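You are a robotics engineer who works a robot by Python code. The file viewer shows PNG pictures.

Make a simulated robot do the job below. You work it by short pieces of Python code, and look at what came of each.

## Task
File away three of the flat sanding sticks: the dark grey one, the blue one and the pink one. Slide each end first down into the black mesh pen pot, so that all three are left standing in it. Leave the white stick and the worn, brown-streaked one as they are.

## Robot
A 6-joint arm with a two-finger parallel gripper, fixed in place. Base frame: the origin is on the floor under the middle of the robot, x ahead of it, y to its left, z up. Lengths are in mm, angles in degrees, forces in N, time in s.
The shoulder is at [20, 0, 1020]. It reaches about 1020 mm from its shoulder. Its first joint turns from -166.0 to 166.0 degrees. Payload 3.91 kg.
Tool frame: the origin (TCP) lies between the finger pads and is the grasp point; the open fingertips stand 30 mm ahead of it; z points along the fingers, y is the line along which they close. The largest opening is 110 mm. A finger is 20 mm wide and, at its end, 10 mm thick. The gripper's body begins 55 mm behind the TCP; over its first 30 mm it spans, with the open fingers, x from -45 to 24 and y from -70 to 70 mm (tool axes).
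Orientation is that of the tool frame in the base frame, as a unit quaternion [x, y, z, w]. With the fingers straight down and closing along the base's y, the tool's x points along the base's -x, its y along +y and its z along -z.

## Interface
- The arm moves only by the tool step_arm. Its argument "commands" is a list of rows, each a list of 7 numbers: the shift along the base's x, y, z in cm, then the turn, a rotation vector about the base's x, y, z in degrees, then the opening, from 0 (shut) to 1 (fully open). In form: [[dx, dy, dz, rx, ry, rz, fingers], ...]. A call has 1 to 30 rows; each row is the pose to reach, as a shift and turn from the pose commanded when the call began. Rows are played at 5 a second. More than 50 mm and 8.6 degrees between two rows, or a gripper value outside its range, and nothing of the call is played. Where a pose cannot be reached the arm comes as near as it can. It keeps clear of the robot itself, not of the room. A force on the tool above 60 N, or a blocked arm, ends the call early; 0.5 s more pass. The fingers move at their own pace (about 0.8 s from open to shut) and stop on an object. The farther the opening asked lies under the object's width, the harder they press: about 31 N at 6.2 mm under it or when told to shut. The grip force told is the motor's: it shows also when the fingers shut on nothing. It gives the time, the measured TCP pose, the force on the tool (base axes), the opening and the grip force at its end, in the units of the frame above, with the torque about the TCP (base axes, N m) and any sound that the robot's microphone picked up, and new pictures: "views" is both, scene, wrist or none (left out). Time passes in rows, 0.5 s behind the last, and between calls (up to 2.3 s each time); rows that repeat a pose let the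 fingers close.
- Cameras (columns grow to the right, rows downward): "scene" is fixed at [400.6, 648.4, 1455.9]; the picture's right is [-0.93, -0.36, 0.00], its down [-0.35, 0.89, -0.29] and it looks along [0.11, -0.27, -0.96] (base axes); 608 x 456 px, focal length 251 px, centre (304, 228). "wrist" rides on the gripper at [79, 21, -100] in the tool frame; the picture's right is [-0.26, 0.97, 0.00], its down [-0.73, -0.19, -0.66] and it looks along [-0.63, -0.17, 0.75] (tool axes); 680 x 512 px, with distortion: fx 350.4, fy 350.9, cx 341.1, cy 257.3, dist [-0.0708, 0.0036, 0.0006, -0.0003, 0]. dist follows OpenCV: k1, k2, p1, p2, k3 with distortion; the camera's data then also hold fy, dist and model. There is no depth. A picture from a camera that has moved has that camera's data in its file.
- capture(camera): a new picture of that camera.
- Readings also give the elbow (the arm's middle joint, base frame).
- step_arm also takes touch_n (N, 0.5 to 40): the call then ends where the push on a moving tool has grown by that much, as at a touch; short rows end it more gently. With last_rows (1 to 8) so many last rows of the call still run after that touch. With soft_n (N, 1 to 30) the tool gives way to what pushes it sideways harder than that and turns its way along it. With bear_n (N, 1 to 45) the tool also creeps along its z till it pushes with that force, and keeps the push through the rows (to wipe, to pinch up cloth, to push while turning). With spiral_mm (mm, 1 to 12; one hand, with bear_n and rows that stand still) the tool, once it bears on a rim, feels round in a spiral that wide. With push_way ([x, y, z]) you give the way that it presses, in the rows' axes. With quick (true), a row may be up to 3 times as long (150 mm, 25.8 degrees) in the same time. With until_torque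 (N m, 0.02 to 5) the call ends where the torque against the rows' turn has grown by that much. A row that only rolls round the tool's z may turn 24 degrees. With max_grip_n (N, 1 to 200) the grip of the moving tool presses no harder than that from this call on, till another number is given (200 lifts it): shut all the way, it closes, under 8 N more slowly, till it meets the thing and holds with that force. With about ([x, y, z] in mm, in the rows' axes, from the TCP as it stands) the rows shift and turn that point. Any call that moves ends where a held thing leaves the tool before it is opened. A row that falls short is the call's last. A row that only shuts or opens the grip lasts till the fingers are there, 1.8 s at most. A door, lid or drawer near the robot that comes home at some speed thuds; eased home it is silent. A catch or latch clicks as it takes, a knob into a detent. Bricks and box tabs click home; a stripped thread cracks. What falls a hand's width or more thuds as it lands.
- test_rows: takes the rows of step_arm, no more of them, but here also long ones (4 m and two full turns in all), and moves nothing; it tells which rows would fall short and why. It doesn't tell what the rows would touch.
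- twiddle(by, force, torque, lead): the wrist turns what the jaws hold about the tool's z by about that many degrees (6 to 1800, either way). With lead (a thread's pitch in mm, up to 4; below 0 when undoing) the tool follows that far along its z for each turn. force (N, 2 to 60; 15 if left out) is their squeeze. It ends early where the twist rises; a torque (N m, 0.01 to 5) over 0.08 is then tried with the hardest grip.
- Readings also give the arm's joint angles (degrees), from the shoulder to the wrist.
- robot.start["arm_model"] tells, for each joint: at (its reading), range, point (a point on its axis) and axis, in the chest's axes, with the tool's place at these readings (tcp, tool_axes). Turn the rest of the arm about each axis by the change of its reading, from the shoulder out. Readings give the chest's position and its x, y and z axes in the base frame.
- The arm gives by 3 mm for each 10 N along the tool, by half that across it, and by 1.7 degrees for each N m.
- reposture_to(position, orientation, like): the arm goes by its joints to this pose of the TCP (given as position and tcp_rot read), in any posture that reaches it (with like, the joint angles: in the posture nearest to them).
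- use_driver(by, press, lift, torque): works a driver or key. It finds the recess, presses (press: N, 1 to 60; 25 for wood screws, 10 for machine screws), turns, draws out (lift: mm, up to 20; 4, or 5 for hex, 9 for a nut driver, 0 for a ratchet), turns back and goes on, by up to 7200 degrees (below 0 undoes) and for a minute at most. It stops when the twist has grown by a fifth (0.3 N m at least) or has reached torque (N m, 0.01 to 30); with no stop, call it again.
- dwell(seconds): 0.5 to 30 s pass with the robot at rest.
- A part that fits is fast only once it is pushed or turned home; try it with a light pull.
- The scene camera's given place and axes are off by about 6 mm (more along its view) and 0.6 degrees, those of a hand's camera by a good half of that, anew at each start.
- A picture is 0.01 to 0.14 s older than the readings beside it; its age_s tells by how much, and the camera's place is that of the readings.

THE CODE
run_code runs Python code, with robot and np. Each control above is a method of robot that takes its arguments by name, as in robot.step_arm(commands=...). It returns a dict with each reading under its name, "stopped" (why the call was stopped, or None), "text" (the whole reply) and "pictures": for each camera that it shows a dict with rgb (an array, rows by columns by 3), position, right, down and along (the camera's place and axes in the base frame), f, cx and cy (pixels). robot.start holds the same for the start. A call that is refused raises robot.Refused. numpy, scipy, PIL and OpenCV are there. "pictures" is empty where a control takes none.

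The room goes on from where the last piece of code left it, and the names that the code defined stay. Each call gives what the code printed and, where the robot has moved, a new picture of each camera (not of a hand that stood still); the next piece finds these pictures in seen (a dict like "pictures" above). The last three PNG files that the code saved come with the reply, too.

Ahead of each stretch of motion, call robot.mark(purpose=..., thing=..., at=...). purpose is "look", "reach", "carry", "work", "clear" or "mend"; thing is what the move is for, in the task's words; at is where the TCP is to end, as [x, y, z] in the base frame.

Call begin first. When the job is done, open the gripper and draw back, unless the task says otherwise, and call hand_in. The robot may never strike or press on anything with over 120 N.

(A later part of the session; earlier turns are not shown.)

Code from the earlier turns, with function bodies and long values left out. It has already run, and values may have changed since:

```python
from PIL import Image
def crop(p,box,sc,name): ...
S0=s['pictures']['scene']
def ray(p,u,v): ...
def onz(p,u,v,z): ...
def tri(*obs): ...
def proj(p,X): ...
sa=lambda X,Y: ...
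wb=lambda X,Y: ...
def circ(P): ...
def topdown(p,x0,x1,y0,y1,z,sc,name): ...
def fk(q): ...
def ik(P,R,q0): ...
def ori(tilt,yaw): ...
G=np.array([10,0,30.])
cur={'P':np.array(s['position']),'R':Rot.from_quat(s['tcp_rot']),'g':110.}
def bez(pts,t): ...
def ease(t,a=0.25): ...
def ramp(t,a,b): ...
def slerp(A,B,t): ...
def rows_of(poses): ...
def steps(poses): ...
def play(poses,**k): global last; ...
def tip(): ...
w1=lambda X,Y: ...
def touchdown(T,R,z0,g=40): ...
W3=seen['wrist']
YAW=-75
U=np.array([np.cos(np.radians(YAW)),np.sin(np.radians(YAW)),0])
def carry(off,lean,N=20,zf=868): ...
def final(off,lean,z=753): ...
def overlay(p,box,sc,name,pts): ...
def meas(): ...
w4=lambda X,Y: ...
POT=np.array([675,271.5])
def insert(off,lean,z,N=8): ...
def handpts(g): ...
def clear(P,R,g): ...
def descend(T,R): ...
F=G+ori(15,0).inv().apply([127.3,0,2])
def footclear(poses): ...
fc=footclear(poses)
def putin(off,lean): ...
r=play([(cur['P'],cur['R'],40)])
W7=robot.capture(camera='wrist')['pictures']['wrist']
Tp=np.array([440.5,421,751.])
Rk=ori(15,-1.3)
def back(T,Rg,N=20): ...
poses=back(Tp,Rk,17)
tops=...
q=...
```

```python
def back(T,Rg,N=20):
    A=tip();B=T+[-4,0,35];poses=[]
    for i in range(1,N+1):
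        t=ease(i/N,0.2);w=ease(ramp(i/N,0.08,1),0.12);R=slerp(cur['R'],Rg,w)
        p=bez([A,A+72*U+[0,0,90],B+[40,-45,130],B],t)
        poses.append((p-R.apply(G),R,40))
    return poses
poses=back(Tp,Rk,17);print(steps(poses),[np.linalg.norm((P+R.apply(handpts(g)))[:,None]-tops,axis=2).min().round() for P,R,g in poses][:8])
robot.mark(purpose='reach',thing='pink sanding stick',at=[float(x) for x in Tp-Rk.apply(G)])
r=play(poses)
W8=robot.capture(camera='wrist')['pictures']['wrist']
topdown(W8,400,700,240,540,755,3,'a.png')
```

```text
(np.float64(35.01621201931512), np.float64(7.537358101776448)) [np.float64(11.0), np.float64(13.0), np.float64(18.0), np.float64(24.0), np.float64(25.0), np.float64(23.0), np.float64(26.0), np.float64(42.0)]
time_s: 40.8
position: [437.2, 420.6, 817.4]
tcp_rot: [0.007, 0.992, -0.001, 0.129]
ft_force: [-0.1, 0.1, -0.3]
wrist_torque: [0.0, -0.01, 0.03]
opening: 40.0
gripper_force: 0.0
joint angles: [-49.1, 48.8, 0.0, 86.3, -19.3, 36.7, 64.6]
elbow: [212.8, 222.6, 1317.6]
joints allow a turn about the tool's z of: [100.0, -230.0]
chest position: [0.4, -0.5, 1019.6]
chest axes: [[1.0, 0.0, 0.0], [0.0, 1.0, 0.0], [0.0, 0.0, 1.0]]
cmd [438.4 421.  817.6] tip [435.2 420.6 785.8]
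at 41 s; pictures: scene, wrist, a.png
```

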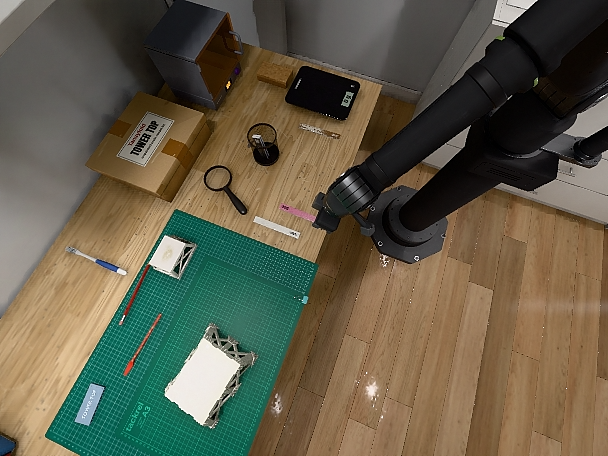

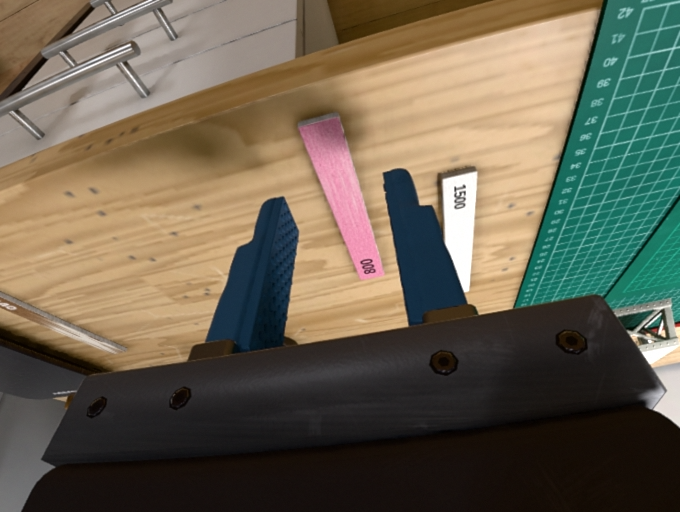

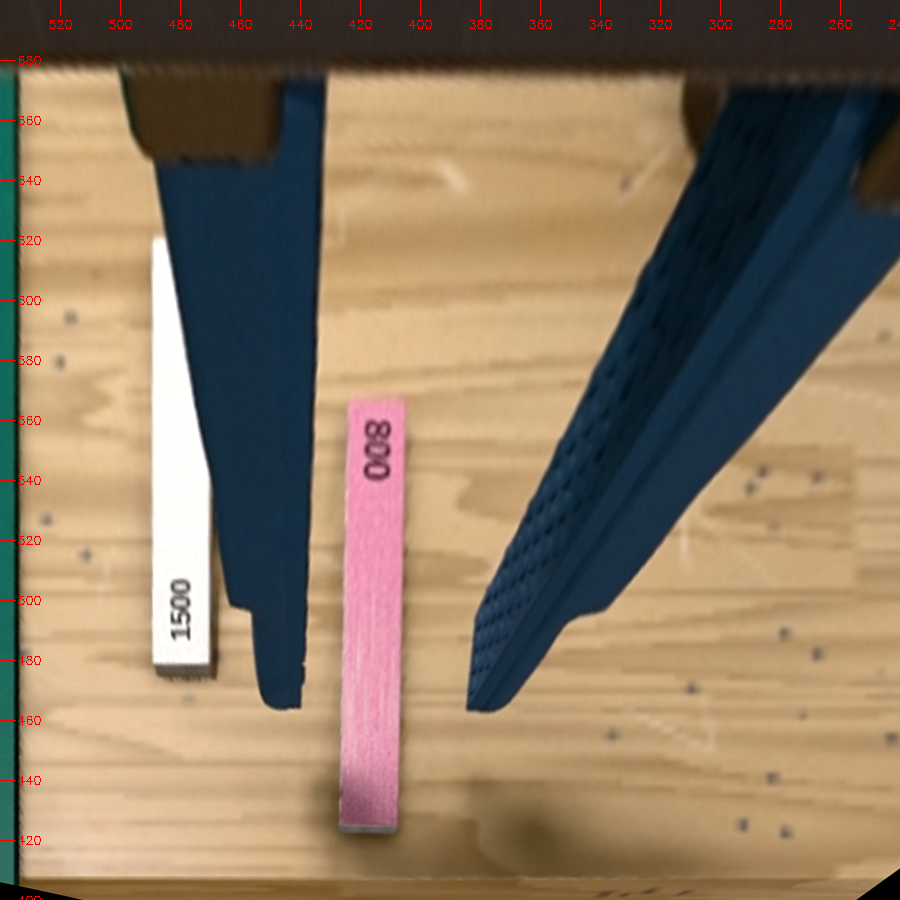

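```python
Tp=np.array([440.3,418.2,751.]);Rk=ori(15,-1.2)
robot.mark(purpose='reach',thing='pink sanding stick',at=[float(x) for x in Tp-Rk.apply(G)])
descend(Tp,Rk)
```

```text
time_s: 41.7
position: [442.0, 418.1, 785.4]
tcp_rot: [0.008, 0.992, -0.001, 0.129]
ft_force: [0.8, 0.7, 0.4]
wrist_torque: [0.0, -0.01, 0.0]
opening: 40.0
gripper_force: 0.0
joint angles: [-48.6, 52.2, 0.0, 85.9, -20.5, 33.9, 65.8]
elbow: [226.3, 232.7, 1301.8]
joints allow a turn about the tool's z of: [100.0, -240.0]
chest position: [0.4, -0.5, 1019.6]
chest axes: [[1.0, 0.0, -0.0001], [0.0, 1.0, -0.0001], [0.0001, 0.0001, 1.0]]
cmd [442.2 418.2 787.1] tip [440.  418.1 753.8]
time_s: 43.1
position: [441.6, 418.1, 782.8]
tcp_rot: [0.008, 0.992, -0.001, 0.129]
ft_force: [-0.1, 0.4, -0.4]
wrist_torque: [0.0, -0.05, -0.02]
opening: 40.0
gripper_force: 0.1
joint angles: [-48.6, 52.5, 0.0, 86.0, -20.8, 33.5, 66.1]
elbow: [228.3, 231.4, 1302.0]
joints allow a turn about the tool's z of: [100.0, -240.0]
chest position: [0.4, -0.5, 1019.6]
chest axes: [[1.0, 0.0, 0.0], [0.0, 1.0, 0.0], [0.0, 0.0, 1.0]]
stopped in row 5: the force on the tool changed by as much as was asked; the commanded pose now lies on the row's line, as far along as the tool got
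cmd [442.2 418.2 778. ] tip [439.6 418.1 751.2]
at 43 s; pictures: scene, wrist
```

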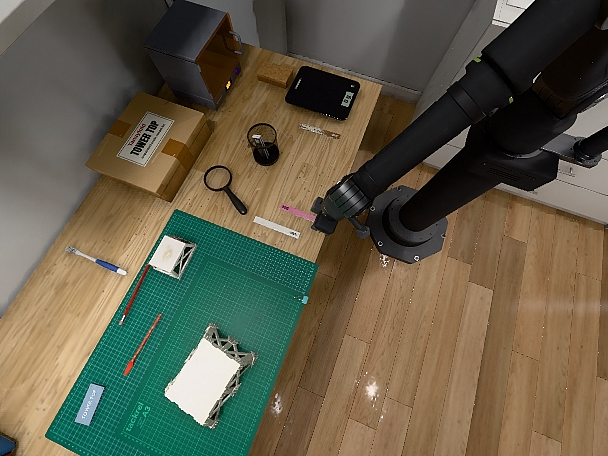

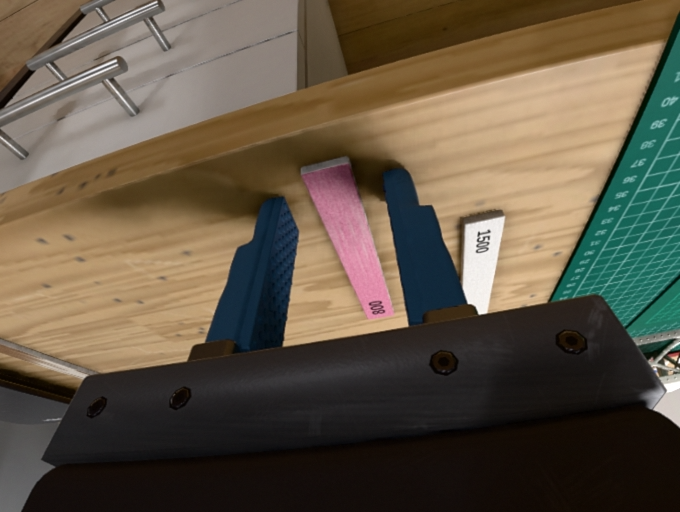

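```python
F=G+ori(15,0).inv().apply([128,0,2])
def carry2(off,lean,dy,N=21,zf=872):
    Rp=ori(15-90+lean,YAW);A=tip();foot=np.r_[POT,zf]-off*U;B=foot+Rp.apply(G-F);poses=[]
    for i in range(1,N+1):
        t=ease(i/N,0.2);w=ease(ramp(t,0.06,1),0.15);R=slerp(cur['R'],Rp,w)
        p=bez([A,A+[0,0,150],B+[(A-B)[0]*0.45,dy,25],B],t)
        poses.append((p-R.apply(G),R,0))
    return poses
poses=carry2(-9,9,25);fc=footclear(poses);print(steps(poses),fc)
for P,R,g in poses: print(P+R.apply(F))
if fc[0]>15 and fc[1]>28 and steps(poses)[1]<8.6:
    r=play([(cur['P'],cur['R'],0)],max_grip_n=18)
    if 16<r['opening']<21:
        robot.mark(purpose='carry',thing='pink sanding stick',at=[float(x) for x in final(-4,13.5)[0]])
        r=play(poses)
```

```text
(np.float64(27.011729733765772), np.float64(7.829554302784273)) (np.float64(20.5), np.float64(36.2686595290824))
[568.3 415.5 756.4]
[568.6 415.3 765.9]
[569.8 414.2 781.5]
[572.9 409.9 801. ]
[578.3 399.3 819. ]
[584.3 384.2 831.3]
[590.4 368.4 841.5]
[596.6 352.6 850.4]
[602.7 337.4 857.9]
[608.9 323.  864.1]
[614.9 309.8 869.2]
[620.9 298.  873.1]
[626.8 287.9 876. ]
[632.7 279.7 877.8]
[638.6 273.7 878.5]
[644.5 269.9 878.2]
[651.1 268.3 877. ]
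[660.3 266.6 875.5]
[669.  264.7 873.9]
[675.2 263.3 872.5]
[677.3 262.8 872. ]
time_s: 44.8
position: [442.2, 418.4, 782.0]
tcp_rot: [0.008, 0.992, -0.001, 0.129]
ft_force: [-0.8, -0.1, 0.4]
mean force: [0.09, -0.06, 0.23]
wrist_torque: [-0.01, -0.01, 0.0]
opening: 18.1
gripper_force: 17.8
joint angles: [-48.6, 52.6, 0.0, 85.8, -20.7, 33.6, 66.0]
elbow: [227.6, 236.9, 1301.4]
joints allow a turn about the tool's z of: [100.0, -240.0]
chest position: [0.4, -0.5, 1019.6]
chest axes: [[1.0, 0.0, 0.0], [0.0, 1.0, 0.0], [0.0, 0.0, 1.0]]
cmd [442.2 418.2 782.8] tip [440.2 418.4 750.4]
time_s: 49.3
position: [678.6, 252.4, 1000.9]
tcp_rot: [0.51, 0.666, 0.334, -0.43]
ft_force: [0.6, 0.8, -0.4]
wrist_torque: [0.01, 0.0, 0.01]
opening: 18.1
gripper_force: 17.7
joint angles: [-5.8, 59.9, 0.0, 51.4, 64.5, 89.3, 66.6]
elbow: [365.6, 37.9, 1254.7]
joints allow a turn about the tool's z of: [100.0, -230.0]
chest position: [0.4, -0.5, 1019.6]
chest axes: [[1.0, 0.0, 0.0], [0.0, 1.0, 0.0], [0.0, 0.0, 1.0]]
cmd [ 679.8  253.7 1001.2] tip [670.5 282.8 997.8]
at 49 s; pictures: scene, wrist
```

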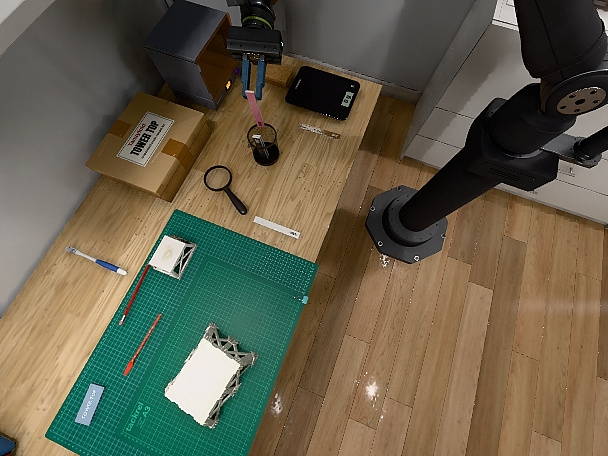

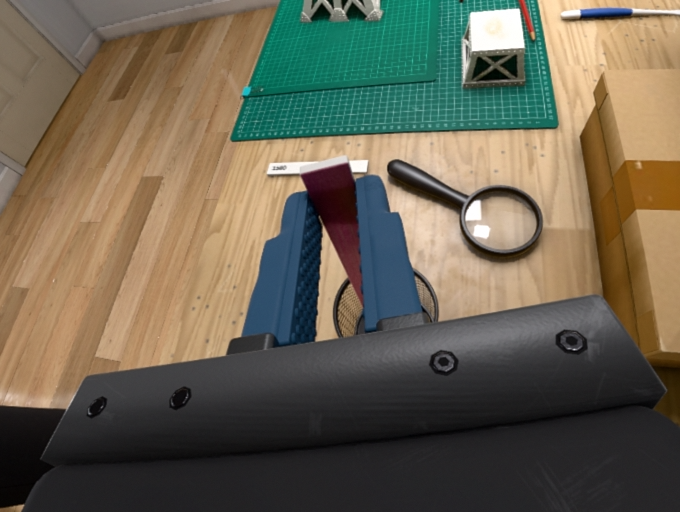

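```python
print(min(clear(P,R,40) for P,R,g in insert(-4,13.5,751)))
putin(-4,13.5)
```

```text
5.920116829951439
time_s: 51.2
position: [673.9, 268.0, 888.3]
tcp_rot: [0.52, 0.685, 0.312, -0.404]
ft_force: [0.5, 0.5, 0.1]
wrist_torque: [0.03, -0.02, -0.01]
opening: 18.1
gripper_force: 17.5
joint angles: [-7.7, 67.1, 0.0, 52.8, 61.5, 81.9, 59.9]
elbow: [393.4, 50.4, 1210.5]
joints allow a turn about the tool's z of: [110.0, -230.0]
chest position: [0.4, -0.5, 1019.6]
chest axes: [[1.0, 0.0, 0.0], [0.0, 1.0, 0.0], [0.0, 0.0, 1.0]]
cmd [675.9 268.3 888.5] tip [665.7 298.  882.7]
time_s: 52.7
position: [676.1, 267.4, 883.5]
tcp_rot: [0.52, 0.685, 0.312, -0.404]
ft_force: [0.4, -0.8, 0.8]
wrist_torque: [0.01, 0.0, 0.01]
opening: 18.1
gripper_force: 17.9
joint angles: [-7.6, 67.6, 0.0, 52.4, 61.6, 81.8, 59.8]
elbow: [396.4, 49.5, 1207.9]
joints allow a turn about the tool's z of: [110.0, -230.0]
chest position: [0.4, -0.5, 1019.6]
chest axes: [[1.0, 0.0, 0.0], [0.0, 1.0, 0.0], [0.0, 0.0, 1.0]]
stopped in row 5: the force on the tool changed by as much as was asked; the commanded pose now lies on the row's line, as far along as the tool got
cmd [675.9 268.3 878. ] tip [667.9 297.4 877.9]
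foot [677.3 266.7 754. ]
at 53 s; pictures: scene, wrist
```

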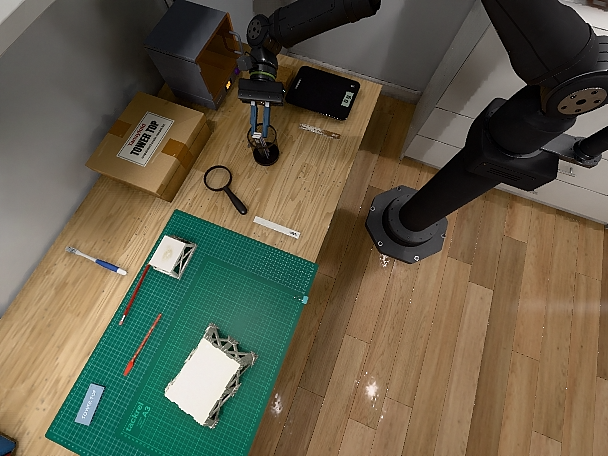

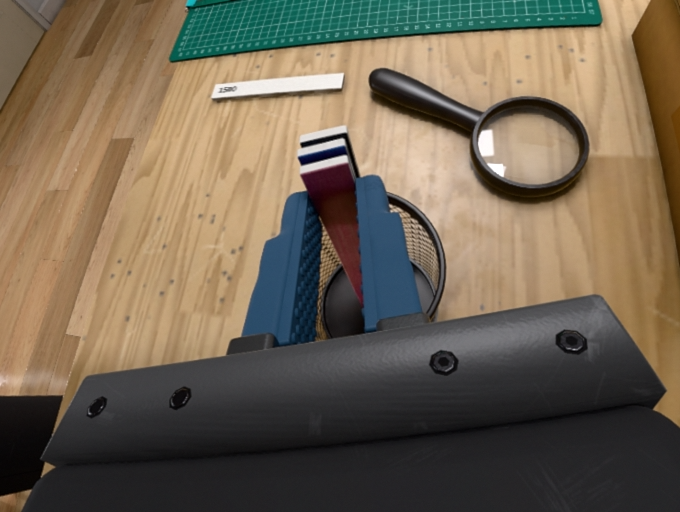

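```python
E=cur['P']+95*U+[0,0,85]
robot.mark(purpose='clear',thing='pink sanding stick',at=[float(x) for x in E])
r=play([(cur['P'],cur['R'],40)])
P0=cur['P']
r=play([(P0+(E-P0)*ease(i/7,0.3),cur['R'],40+30*ramp(i/7,0.3,0.9)) for i in range(1,8)])
S9=robot.capture(camera='scene')['pictures']['scene'];W9=robot.capture(camera='wrist')['pictures']['wrist']
crop(S9,(195,95,360,250),6,'a.png');crop(W9,(270,130,470,330),5,'b.png')
d=np.abs(S9['rgb'].astype(int)-S0['rgb']).max(2);Image.fromarray(np.clip(d*3,0,255).astype(np.uint8)).resize((1216,912)).save('c.png')
```

```text
time_s: 53.5
position: [676.1, 267.4, 883.5]
tcp_rot: [0.52, 0.685, 0.312, -0.404]
ft_force: [0.0, 0.0, 0.6]
mean force: [-0.19, -0.06, -0.2]
wrist_torque: [0.0, 0.0, 0.0]
opening: 40.0
gripper_force: 0.1
joint angles: [-7.6, 67.6, 0.0, 52.4, 61.5, 81.8, 59.8]
elbow: [396.4, 49.5, 1207.9]
joints allow a turn about the tool's z of: [110.0, -230.0]
chest position: [0.4, -0.5, 1019.6]
chest axes: [[1.0, 0.0, 0.0], [0.0, 1.0, 0.0], [0.0, 0.0, 1.0]]
cmd [675.9 268.3 883.5] tip [667.9 297.4 877.9]
time_s: 55.5
position: [700.3, 176.6, 966.9]
tcp_rot: [0.523, 0.683, 0.314, -0.402]
ft_force: [-0.3, -0.2, 0.2]
wrist_torque: [0.0, 0.02, 0.0]
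opening: 70.8
gripper_force: 0.0
joint angles: [-0.2, 63.4, 0.0, 47.2, 58.1, 92.1, 64.5]
elbow: [382.1, 0.3, 1234.1]
joints allow a turn about the tool's z of: [100.0, -230.0]
chest position: [0.4, -0.5, 1019.6]
chest axes: [[1.0, 0.0, 0.0], [0.0, 1.0, 0.0], [0.0, 0.0, 1.0]]
cmd [700.4 176.5 968.5] tip [692.4 206.7 961.3]
at 56 s; pictures: scene, wrist, a.png, b.png, c.png
```

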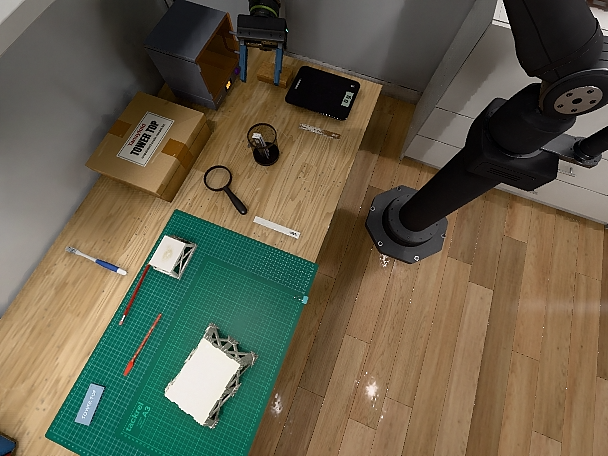

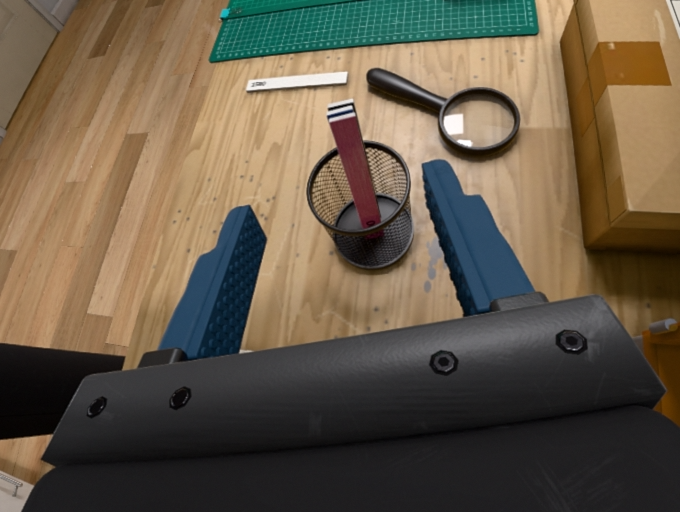

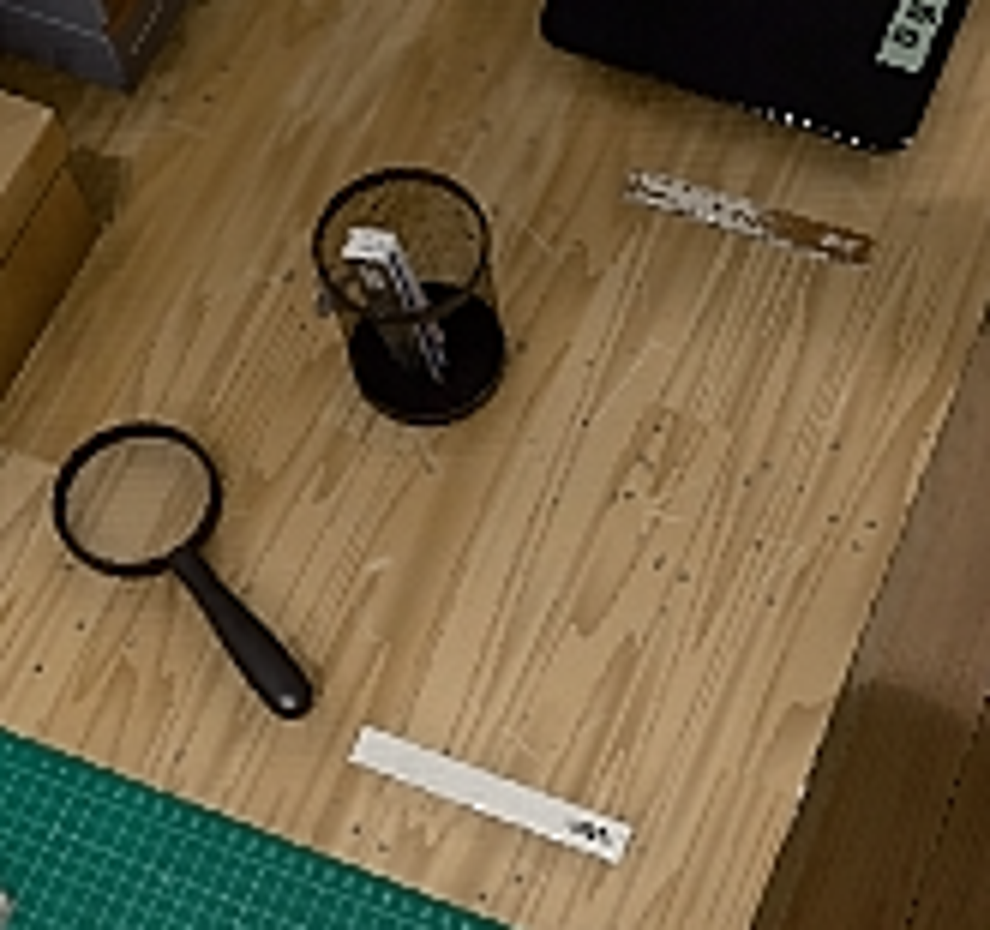

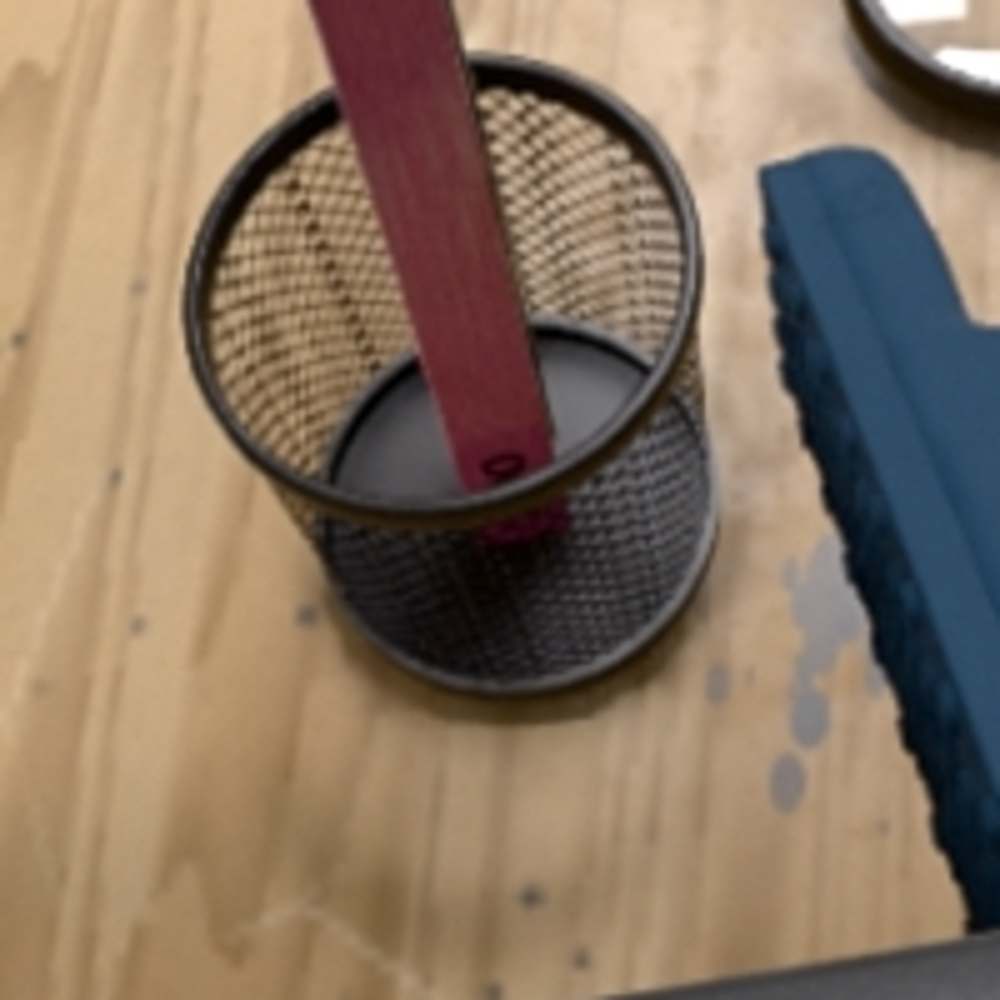

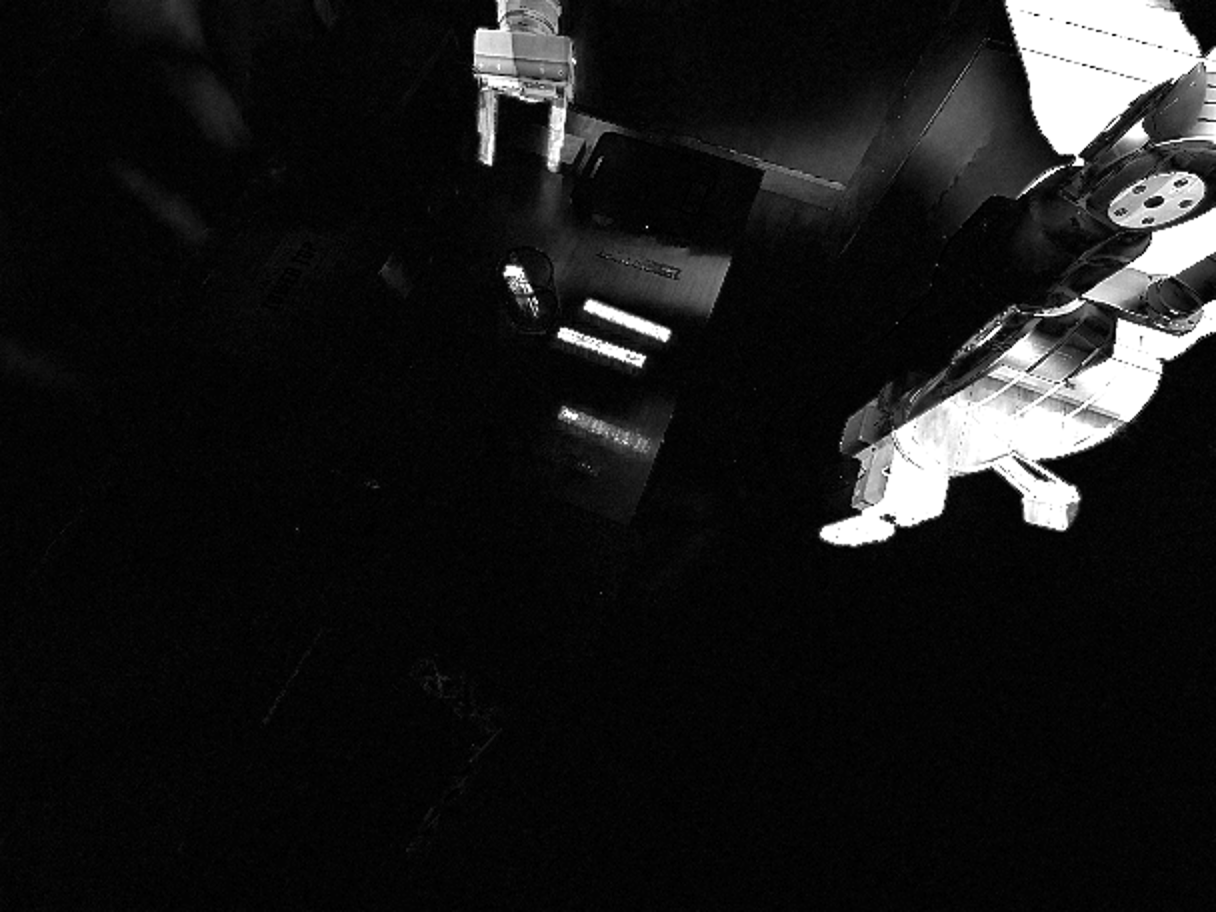

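Request:
hand_in()

```text
Handed in.
```

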